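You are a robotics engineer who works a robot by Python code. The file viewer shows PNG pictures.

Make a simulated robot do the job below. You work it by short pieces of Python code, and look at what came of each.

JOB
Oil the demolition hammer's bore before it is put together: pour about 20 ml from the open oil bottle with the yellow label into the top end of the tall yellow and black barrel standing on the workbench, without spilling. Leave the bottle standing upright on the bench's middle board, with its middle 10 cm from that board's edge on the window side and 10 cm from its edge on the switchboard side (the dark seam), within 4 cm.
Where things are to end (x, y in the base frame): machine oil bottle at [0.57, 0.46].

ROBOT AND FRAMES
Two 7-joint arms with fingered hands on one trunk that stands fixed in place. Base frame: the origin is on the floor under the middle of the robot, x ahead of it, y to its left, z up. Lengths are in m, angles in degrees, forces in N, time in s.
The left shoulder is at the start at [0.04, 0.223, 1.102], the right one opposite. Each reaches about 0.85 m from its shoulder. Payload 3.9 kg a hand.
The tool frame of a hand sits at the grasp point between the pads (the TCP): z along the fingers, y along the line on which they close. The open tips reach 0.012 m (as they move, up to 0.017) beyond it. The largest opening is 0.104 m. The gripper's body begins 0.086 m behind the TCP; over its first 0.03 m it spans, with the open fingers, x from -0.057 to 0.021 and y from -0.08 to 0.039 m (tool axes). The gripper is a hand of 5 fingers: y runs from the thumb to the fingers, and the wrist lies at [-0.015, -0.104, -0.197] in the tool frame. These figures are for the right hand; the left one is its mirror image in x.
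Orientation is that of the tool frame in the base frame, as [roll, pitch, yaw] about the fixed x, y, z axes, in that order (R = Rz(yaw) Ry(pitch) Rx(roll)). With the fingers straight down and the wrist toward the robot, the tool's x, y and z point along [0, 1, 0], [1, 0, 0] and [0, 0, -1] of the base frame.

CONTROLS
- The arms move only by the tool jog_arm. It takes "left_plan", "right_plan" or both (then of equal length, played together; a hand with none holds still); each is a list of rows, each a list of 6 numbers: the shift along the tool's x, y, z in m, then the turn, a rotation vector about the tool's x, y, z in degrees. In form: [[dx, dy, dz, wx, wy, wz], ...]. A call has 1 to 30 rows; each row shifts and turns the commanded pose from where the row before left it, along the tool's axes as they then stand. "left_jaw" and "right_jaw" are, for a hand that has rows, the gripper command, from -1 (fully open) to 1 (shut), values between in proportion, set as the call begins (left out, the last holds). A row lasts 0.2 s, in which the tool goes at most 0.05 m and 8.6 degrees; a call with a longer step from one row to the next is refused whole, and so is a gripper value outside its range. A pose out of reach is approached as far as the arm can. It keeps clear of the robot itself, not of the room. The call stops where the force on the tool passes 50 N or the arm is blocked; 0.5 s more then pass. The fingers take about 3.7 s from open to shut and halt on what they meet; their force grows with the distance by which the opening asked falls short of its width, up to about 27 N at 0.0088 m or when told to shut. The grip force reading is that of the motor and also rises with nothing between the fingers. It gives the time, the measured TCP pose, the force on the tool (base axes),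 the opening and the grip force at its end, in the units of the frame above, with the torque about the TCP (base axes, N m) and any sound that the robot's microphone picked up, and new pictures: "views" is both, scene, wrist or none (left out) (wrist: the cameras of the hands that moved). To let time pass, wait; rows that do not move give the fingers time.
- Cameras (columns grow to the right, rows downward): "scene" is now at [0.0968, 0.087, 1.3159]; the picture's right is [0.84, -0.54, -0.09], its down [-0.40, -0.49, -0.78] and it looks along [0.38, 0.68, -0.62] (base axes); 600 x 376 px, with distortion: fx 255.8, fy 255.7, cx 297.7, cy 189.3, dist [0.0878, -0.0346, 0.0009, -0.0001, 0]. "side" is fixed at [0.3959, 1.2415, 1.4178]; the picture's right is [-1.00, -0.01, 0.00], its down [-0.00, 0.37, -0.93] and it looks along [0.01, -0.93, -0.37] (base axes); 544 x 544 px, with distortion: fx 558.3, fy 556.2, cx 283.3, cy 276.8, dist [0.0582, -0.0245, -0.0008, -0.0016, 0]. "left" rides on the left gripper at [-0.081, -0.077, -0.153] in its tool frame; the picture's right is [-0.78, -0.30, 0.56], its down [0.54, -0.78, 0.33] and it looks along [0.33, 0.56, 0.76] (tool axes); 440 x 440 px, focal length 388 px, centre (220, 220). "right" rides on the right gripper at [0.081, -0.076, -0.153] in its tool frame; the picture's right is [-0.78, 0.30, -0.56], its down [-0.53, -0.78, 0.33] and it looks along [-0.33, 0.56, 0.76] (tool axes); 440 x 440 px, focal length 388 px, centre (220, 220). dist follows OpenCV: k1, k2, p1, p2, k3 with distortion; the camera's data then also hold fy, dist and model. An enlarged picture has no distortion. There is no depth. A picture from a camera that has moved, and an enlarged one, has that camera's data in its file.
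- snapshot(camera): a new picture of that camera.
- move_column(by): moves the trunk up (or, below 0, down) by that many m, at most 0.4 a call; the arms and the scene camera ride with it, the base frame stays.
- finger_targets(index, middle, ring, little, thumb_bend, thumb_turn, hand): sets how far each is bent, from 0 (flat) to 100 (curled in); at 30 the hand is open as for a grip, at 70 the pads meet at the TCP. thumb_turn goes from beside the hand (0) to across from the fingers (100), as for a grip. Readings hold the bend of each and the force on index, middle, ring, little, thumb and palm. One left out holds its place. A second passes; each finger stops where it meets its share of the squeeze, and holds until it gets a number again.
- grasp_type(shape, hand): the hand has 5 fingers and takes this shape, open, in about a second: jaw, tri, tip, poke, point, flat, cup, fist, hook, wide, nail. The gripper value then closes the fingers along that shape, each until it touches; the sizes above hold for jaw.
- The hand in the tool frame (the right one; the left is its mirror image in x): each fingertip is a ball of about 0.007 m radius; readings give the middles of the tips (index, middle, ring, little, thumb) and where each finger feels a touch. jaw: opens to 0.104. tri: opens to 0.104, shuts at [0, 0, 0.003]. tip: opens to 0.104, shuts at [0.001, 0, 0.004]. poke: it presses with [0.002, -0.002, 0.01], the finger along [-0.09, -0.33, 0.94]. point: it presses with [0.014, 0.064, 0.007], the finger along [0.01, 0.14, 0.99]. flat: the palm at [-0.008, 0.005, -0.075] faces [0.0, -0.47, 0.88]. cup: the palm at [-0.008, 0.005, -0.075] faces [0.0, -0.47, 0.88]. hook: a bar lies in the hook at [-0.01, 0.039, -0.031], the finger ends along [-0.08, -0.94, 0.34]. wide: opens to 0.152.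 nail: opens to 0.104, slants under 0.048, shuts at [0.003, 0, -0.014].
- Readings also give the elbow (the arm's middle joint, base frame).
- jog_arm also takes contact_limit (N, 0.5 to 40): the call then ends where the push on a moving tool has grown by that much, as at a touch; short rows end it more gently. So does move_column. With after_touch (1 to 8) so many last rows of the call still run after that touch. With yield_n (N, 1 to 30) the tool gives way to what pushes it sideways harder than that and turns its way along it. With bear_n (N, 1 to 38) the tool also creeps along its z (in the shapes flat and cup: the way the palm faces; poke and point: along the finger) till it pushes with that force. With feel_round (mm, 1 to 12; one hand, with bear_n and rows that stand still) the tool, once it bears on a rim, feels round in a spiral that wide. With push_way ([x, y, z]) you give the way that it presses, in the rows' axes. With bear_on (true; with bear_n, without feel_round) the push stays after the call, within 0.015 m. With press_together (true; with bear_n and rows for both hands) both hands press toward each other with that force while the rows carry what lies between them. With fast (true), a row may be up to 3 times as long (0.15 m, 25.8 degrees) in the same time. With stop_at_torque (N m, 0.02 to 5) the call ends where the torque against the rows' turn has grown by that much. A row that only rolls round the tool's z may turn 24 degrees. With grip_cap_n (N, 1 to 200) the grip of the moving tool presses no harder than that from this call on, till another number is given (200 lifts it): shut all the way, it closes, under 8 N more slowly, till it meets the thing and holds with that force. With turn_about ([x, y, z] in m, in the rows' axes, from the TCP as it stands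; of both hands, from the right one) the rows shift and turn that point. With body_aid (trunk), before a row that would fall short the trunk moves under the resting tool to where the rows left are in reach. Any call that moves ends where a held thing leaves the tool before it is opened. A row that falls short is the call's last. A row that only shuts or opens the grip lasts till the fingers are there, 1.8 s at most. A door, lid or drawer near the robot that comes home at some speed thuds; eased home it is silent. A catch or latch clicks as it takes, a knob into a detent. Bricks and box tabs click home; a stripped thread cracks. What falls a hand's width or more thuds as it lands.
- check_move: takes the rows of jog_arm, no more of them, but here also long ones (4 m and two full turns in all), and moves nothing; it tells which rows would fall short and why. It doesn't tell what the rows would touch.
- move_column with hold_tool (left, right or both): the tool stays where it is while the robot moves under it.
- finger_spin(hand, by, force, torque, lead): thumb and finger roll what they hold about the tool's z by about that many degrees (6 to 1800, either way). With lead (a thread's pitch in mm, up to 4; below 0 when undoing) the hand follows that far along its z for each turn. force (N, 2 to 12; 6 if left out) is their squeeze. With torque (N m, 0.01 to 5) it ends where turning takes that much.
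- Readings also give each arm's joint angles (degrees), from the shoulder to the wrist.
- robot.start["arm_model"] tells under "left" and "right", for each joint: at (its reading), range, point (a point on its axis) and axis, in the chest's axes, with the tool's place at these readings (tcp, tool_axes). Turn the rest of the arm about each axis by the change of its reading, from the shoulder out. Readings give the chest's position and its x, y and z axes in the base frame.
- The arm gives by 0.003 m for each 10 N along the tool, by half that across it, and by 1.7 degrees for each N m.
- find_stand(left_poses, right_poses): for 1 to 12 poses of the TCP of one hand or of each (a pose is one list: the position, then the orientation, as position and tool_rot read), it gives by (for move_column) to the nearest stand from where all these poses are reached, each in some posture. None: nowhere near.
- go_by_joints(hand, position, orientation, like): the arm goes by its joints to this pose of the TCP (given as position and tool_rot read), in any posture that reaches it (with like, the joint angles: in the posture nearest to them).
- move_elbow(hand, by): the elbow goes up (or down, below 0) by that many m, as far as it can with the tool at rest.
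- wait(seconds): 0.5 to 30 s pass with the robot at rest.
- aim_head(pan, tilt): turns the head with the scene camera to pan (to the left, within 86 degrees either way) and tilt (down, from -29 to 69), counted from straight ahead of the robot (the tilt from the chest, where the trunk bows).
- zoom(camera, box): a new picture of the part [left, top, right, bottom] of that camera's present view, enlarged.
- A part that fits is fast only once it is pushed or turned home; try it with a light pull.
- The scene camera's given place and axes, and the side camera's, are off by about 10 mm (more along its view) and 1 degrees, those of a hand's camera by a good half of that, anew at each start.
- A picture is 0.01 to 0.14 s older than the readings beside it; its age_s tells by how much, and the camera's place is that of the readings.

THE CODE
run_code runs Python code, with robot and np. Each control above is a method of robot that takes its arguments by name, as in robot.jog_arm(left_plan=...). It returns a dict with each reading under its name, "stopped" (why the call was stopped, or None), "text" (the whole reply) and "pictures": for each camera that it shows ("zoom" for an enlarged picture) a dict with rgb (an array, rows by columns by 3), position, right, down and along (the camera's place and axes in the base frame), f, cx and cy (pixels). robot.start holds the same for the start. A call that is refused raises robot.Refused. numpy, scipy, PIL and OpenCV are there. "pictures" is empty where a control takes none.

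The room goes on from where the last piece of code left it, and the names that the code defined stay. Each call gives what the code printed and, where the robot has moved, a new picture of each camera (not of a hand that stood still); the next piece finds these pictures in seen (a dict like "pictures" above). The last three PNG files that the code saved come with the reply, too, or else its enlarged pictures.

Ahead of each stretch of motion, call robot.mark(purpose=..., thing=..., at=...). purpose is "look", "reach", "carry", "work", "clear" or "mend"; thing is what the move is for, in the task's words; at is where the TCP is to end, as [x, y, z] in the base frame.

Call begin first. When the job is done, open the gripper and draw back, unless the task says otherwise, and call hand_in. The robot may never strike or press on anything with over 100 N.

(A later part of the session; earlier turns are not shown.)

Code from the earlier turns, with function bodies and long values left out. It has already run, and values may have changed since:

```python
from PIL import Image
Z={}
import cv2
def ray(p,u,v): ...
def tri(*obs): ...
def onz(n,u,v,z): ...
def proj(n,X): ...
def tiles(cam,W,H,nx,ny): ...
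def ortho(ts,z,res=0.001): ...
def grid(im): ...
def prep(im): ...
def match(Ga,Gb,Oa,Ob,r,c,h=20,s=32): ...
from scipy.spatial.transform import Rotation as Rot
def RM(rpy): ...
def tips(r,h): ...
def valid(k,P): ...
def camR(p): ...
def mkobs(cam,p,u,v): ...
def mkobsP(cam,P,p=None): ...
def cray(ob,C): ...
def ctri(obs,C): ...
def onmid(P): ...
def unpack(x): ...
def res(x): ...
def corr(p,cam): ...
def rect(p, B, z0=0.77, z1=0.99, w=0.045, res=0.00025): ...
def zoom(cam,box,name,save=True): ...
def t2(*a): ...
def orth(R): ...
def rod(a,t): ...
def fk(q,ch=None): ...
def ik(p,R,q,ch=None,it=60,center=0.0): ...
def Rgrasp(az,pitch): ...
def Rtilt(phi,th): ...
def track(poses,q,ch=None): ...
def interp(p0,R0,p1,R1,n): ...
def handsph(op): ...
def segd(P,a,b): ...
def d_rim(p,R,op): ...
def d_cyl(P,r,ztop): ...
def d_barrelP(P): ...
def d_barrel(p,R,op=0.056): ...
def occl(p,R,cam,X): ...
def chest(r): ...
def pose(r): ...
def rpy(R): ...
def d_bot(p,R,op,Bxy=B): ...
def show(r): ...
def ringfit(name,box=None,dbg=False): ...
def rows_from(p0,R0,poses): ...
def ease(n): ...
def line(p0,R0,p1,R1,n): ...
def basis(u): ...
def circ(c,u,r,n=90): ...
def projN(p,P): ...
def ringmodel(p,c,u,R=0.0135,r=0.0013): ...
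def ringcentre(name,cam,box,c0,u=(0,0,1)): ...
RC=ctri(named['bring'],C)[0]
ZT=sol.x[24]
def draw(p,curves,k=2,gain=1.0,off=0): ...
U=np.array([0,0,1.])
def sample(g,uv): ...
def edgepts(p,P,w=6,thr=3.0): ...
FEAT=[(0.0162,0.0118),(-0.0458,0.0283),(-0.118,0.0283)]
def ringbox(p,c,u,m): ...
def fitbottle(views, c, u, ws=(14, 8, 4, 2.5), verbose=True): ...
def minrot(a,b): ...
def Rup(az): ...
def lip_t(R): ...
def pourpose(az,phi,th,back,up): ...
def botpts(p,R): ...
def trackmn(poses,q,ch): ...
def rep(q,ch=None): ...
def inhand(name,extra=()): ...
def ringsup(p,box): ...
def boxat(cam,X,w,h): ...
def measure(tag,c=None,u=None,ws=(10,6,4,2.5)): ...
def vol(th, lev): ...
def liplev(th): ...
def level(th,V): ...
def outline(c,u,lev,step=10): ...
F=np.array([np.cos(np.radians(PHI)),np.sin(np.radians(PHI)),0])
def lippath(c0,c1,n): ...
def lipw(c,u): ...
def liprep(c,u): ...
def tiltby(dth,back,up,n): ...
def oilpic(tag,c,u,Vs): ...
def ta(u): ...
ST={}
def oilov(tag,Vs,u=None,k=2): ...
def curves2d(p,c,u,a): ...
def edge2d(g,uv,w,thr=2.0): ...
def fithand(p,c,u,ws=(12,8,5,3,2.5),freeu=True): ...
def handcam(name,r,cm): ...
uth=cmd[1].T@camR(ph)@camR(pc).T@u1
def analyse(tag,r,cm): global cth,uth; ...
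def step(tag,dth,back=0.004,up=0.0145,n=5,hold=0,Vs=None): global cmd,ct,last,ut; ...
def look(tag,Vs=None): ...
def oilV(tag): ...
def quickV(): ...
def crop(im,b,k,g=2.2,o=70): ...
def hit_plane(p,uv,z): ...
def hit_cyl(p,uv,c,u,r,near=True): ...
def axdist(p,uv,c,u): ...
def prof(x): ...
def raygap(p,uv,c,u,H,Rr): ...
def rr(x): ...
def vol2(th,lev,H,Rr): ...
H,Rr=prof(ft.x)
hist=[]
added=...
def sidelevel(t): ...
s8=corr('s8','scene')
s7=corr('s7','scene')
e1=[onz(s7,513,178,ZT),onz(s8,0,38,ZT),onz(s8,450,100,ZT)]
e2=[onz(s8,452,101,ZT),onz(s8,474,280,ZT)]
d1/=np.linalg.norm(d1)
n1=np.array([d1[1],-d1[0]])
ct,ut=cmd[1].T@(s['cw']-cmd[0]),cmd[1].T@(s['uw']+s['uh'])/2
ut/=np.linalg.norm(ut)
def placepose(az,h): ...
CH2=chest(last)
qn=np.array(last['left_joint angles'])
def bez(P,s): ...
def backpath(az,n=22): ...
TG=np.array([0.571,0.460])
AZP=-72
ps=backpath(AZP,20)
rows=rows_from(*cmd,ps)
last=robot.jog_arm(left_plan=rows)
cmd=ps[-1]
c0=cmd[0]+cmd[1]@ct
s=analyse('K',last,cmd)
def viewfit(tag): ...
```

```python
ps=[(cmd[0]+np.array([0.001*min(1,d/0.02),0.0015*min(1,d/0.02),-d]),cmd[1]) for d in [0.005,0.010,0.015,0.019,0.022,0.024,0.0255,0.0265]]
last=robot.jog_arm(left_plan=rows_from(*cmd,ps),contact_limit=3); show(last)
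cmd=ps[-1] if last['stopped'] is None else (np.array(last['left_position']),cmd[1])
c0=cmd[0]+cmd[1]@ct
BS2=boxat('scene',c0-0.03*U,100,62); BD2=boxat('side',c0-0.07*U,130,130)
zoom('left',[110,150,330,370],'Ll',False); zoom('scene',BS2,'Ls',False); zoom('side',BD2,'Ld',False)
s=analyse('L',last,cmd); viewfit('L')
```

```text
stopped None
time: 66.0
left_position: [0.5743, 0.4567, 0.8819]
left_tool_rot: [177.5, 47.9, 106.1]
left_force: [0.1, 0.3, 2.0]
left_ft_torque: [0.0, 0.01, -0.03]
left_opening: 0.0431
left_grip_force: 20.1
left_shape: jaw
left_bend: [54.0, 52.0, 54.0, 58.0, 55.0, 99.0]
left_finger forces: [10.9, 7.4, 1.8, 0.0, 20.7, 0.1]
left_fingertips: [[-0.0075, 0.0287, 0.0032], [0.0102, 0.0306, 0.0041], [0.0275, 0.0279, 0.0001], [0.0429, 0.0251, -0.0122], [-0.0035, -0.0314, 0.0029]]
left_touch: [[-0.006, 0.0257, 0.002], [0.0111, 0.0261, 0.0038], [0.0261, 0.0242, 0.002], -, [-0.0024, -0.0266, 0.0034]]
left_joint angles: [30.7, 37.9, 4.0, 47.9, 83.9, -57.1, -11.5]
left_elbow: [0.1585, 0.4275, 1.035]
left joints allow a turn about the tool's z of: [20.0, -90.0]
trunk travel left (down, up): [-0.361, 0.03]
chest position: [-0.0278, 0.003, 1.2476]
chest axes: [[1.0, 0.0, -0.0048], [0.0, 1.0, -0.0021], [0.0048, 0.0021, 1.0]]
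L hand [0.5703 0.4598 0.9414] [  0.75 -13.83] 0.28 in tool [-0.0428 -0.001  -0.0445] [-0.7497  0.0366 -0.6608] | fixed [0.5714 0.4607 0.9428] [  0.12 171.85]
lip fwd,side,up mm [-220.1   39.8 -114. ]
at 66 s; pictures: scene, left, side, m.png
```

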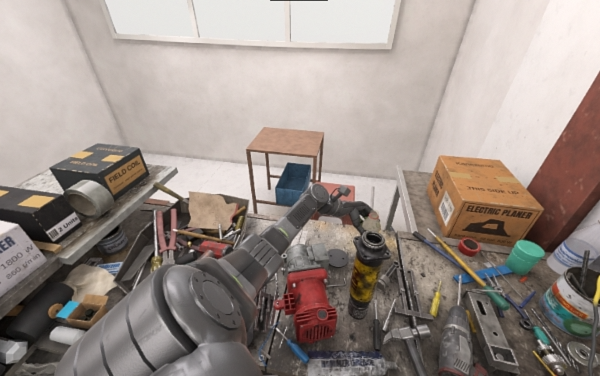

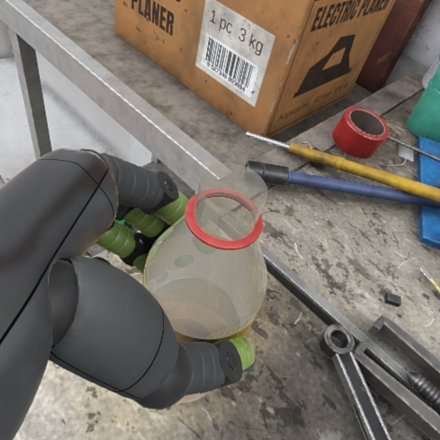

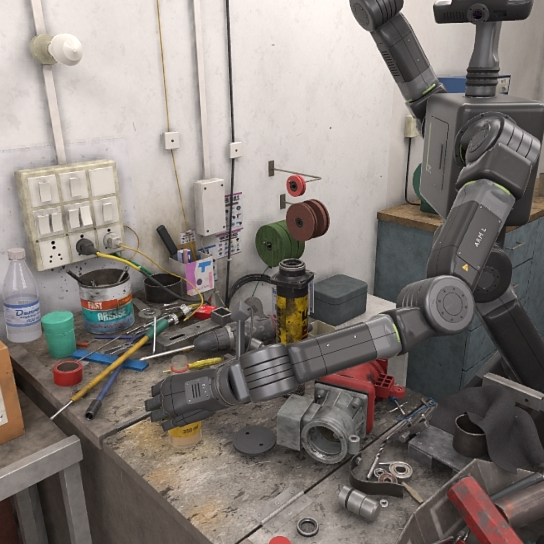

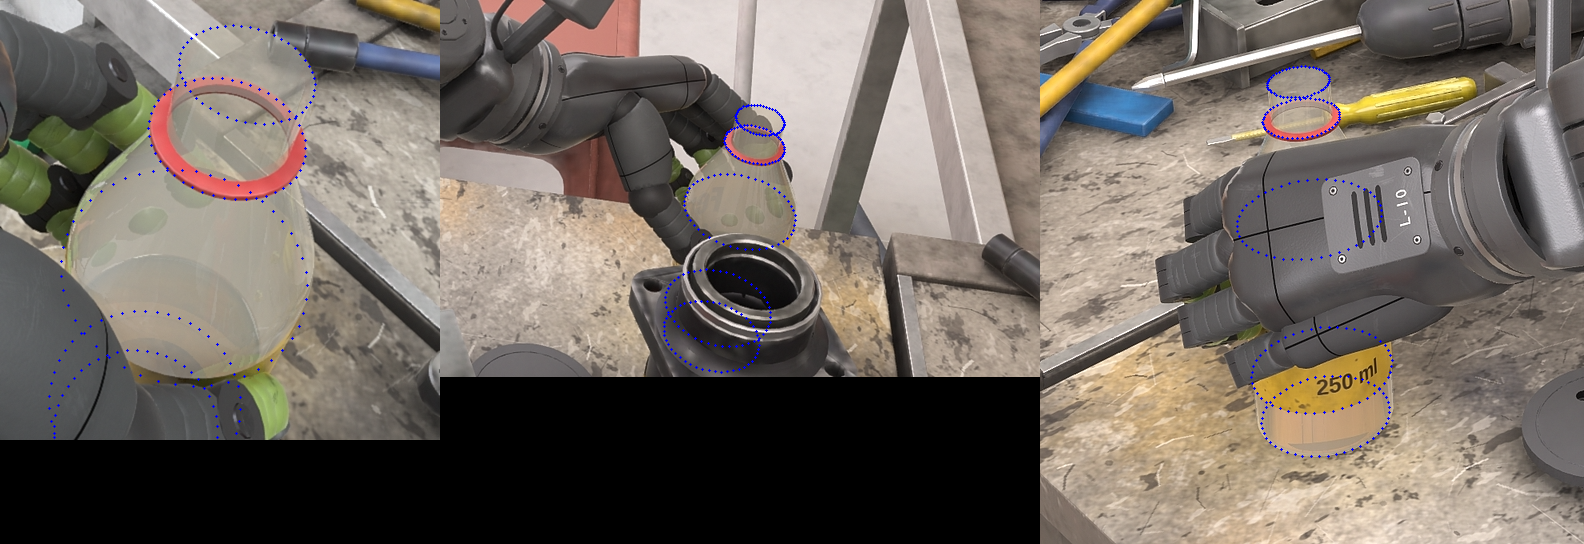

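```python
aP=np.array([np.cos(np.radians(AZP)),np.sin(np.radians(AZP)),0]); PE=cmd[0]-0.15*aP+[0,0,0.17]
ps=line(*cmd,PE,cmd[1],10)
print([round(d_bot(*p,0.095,TG)*1000) for p in ps],min(d_barrel(*p,0.104) for p in ps))
for q in trackmn(ps,np.array(last['left_joint angles']),chest(last))[[3,6,9]]: print(q.round(),fk(q[:7],chest(last))[2][3].round(2))
assert min(d_bot(*p,0.095,TG) for p in ps)>0.005
robot.mark(purpose='clear',thing='machine oil bottle',at=PE.tolist())
last=robot.jog_arm(left_plan=[[0]*6],left_jaw=-1); print(last['left_opening'],last['left_finger forces'])
assert last['left_opening']>0.08
last=robot.jog_arm(left_plan=rows_from(*cmd,ps)); cmd=ps[-1]; show(last)
zoom('scene',[300,190,450,315],'f1'); zoom('side',[130,245,330,445],'f2'); zoom('left',[110,200,350,440],'f3')
```

```text
[12, 17, 22, 36, 59, 78, 100, 121, 138, 149] 0.12069746272055848
[ 33.  45.   6.  47.  86. -64. -10.   0.] [0.16 0.46 1.07]
[ 41.  52.   5.  41.  87. -73. -10.   0.] [0.16 0.48 1.11]
[ 52.  55.   2.  31.  85. -78. -14.   0.] [0.17 0.49 1.15]
0.0959 [0.1, 0.0, 0.1, 0.0, 0.0, 0.0]
stopped None
time: 72.0
left_position: [0.5265, 0.5992, 1.0496]
left_tool_rot: [177.7, 48.1, 106.2]
left_force: [0.4, 0.0, 0.3]
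left_ft_torque: [-0.01, 0.02, 0.02]
left_opening: 0.0959
left_grip_force: 0.1
left_shape: jaw
left_bend: [30.0, 30.0, 30.0, 31.0, 34.0, 97.0]
left_finger forces: [0.0, 0.0, 0.1, 0.0, 0.0, 0.0]
left_fingertips: [[-0.0059, 0.0587, 0.003], [0.011, 0.058, 0.0034], [0.0279, 0.06, -0.0004], [0.0427, 0.0561, -0.0192], [-0.0003, -0.0597, 0.0008]]
left_joint angles: [50.1, 55.1, 3.6, 34.7, 84.5, -78.3, -12.1]
left_elbow: [0.1656, 0.4923, 1.1428]
left joints allow a turn about the tool's z of: [10.0, -80.0]
trunk travel left (down, up): [-0.361, 0.03]
chest position: [-0.0264, 0.0044, 1.2472]
chest axes: [[1.0, 0.0, -0.0049], [0.0, 1.0, -0.0028], [0.0049, 0.0028, 1.0]]
at 74 s; pictures: scene, left, side, f1.png, f2.png, f3.png
```

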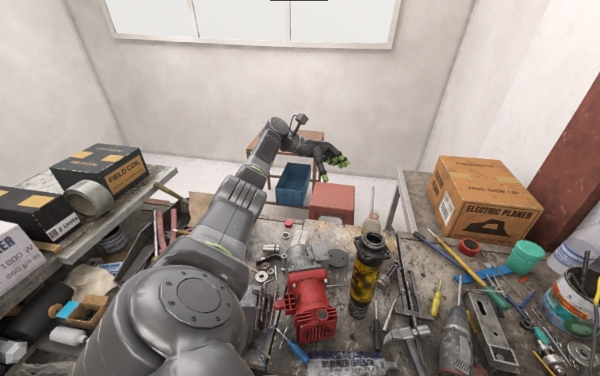

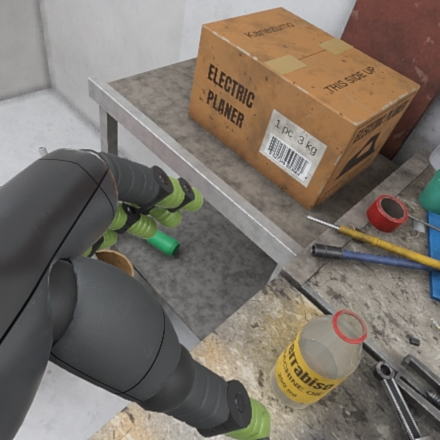

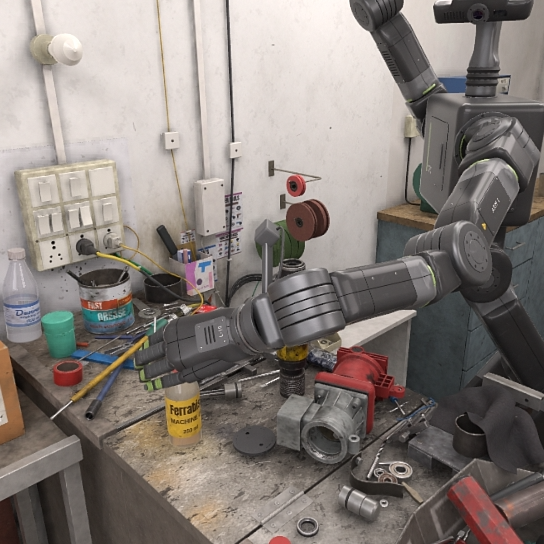

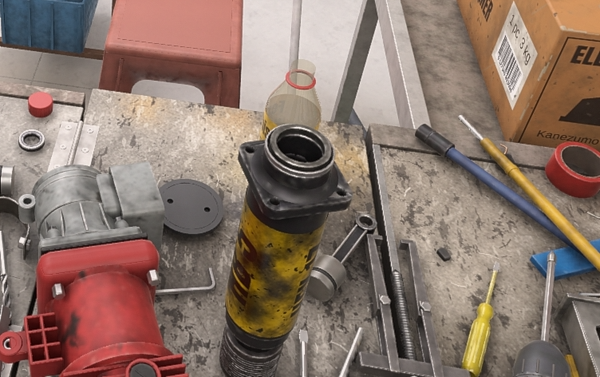

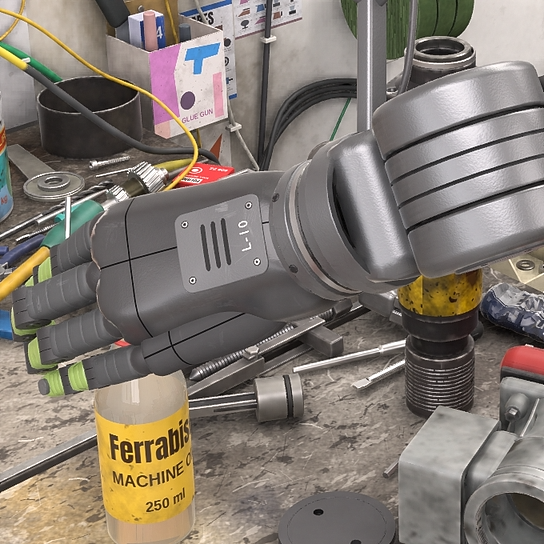

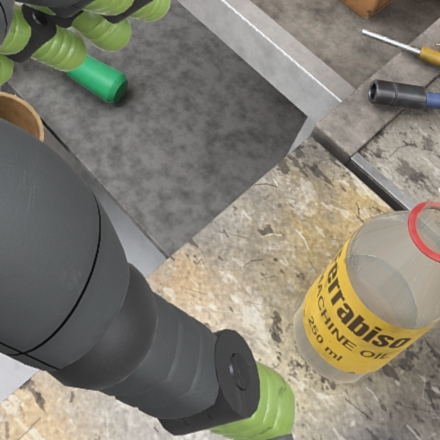

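```python
zoom('left',[255,290,385,420],'g1',False); zoom('scene',BS2,'g2',False); zoom('side',BD2,'g3',False); zoom('side',[245,345,345,425],'g4',False); zoom('scene',[310,280,410,342],'g5',False)
c,u=fitbottle([(corr('g2','scene'),[0,1],True),(corr('g3','side'),[1,2],False)],np.r_[TG,0.942],U,ws=(8,5,3,2)); print(c.round(4),ta(u))
print('from edges',(c[:2]-e2[0][:2])@n1,-(c[:2]-e2[0][:2])@d1)
p1=corr('g1','left'); c1,u1=fitbottle([(p1,[0,1,2],True)],c,U,ws=(14,8,5,3,2)); print(c1.round(4),ta(u1))
p0=corr('l3','left'); c0,u0=fitbottle([(p0,[0,1],True)],RC,U,ws=(8,5,3,2))
cv=lambda c,u:[(circ(c+u*h,u,0.025,60),col) for h,col in [(-0.0735,(255,0,0)),(-0.0837,(0,0,255))]]
Image.fromarray(np.hstack([draw(p0,cv(c0,u0),2,2.5,90)[150:800,100:700],draw(p1,cv(c1,u1),2,2.5,90)[100:750,180:780]])).save('a.png')
Image.fromarray(np.hstack([Z['g4']['rgb'][100:477],Z['g5']['rgb']])).save('b.png')
```

```text
fit n 302 median 0.24
[0.5714 0.4608 0.9427] (np.float64(0.04076969449631969), np.float64(82.34474886149941))
from edges 0.09985528673946788 0.10075110880742866
fit n 216 median 0.35
[0.5706 0.4596 0.9432] (np.float64(0.23101559239072467), np.float64(98.89016404167972))
fit n 173 median 0.33
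at 78 s; pictures: a.png, b.png
```

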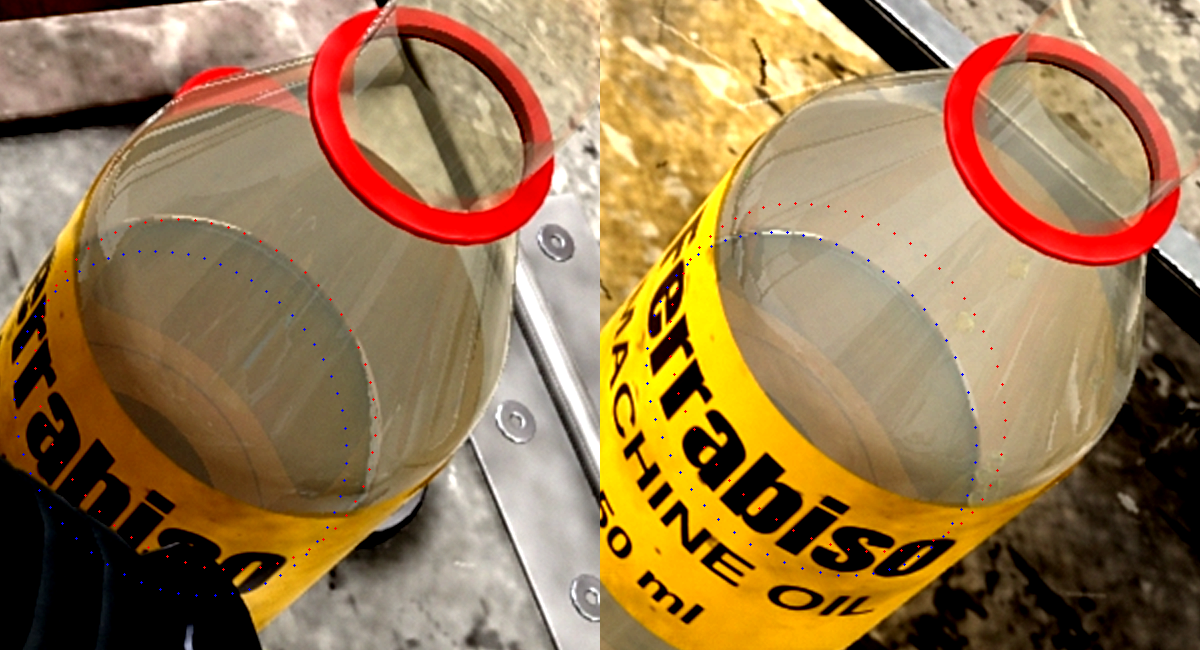

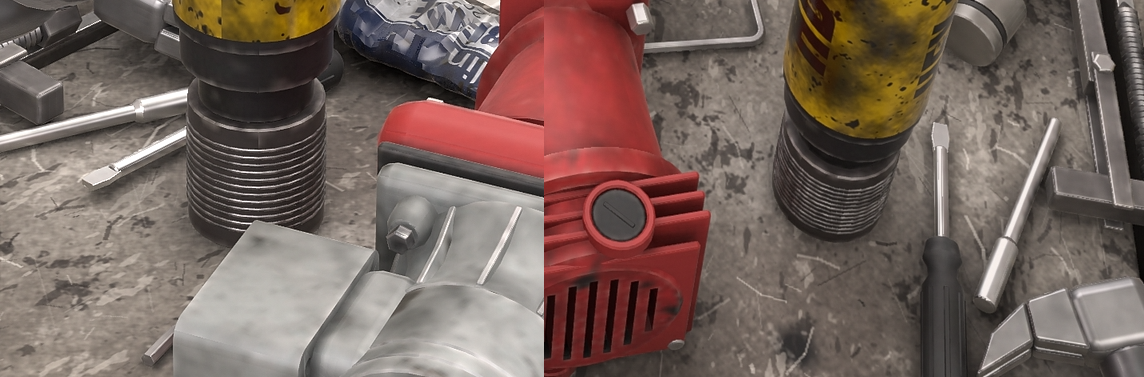

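Request:
hand_in()

```text
Handed in.
```

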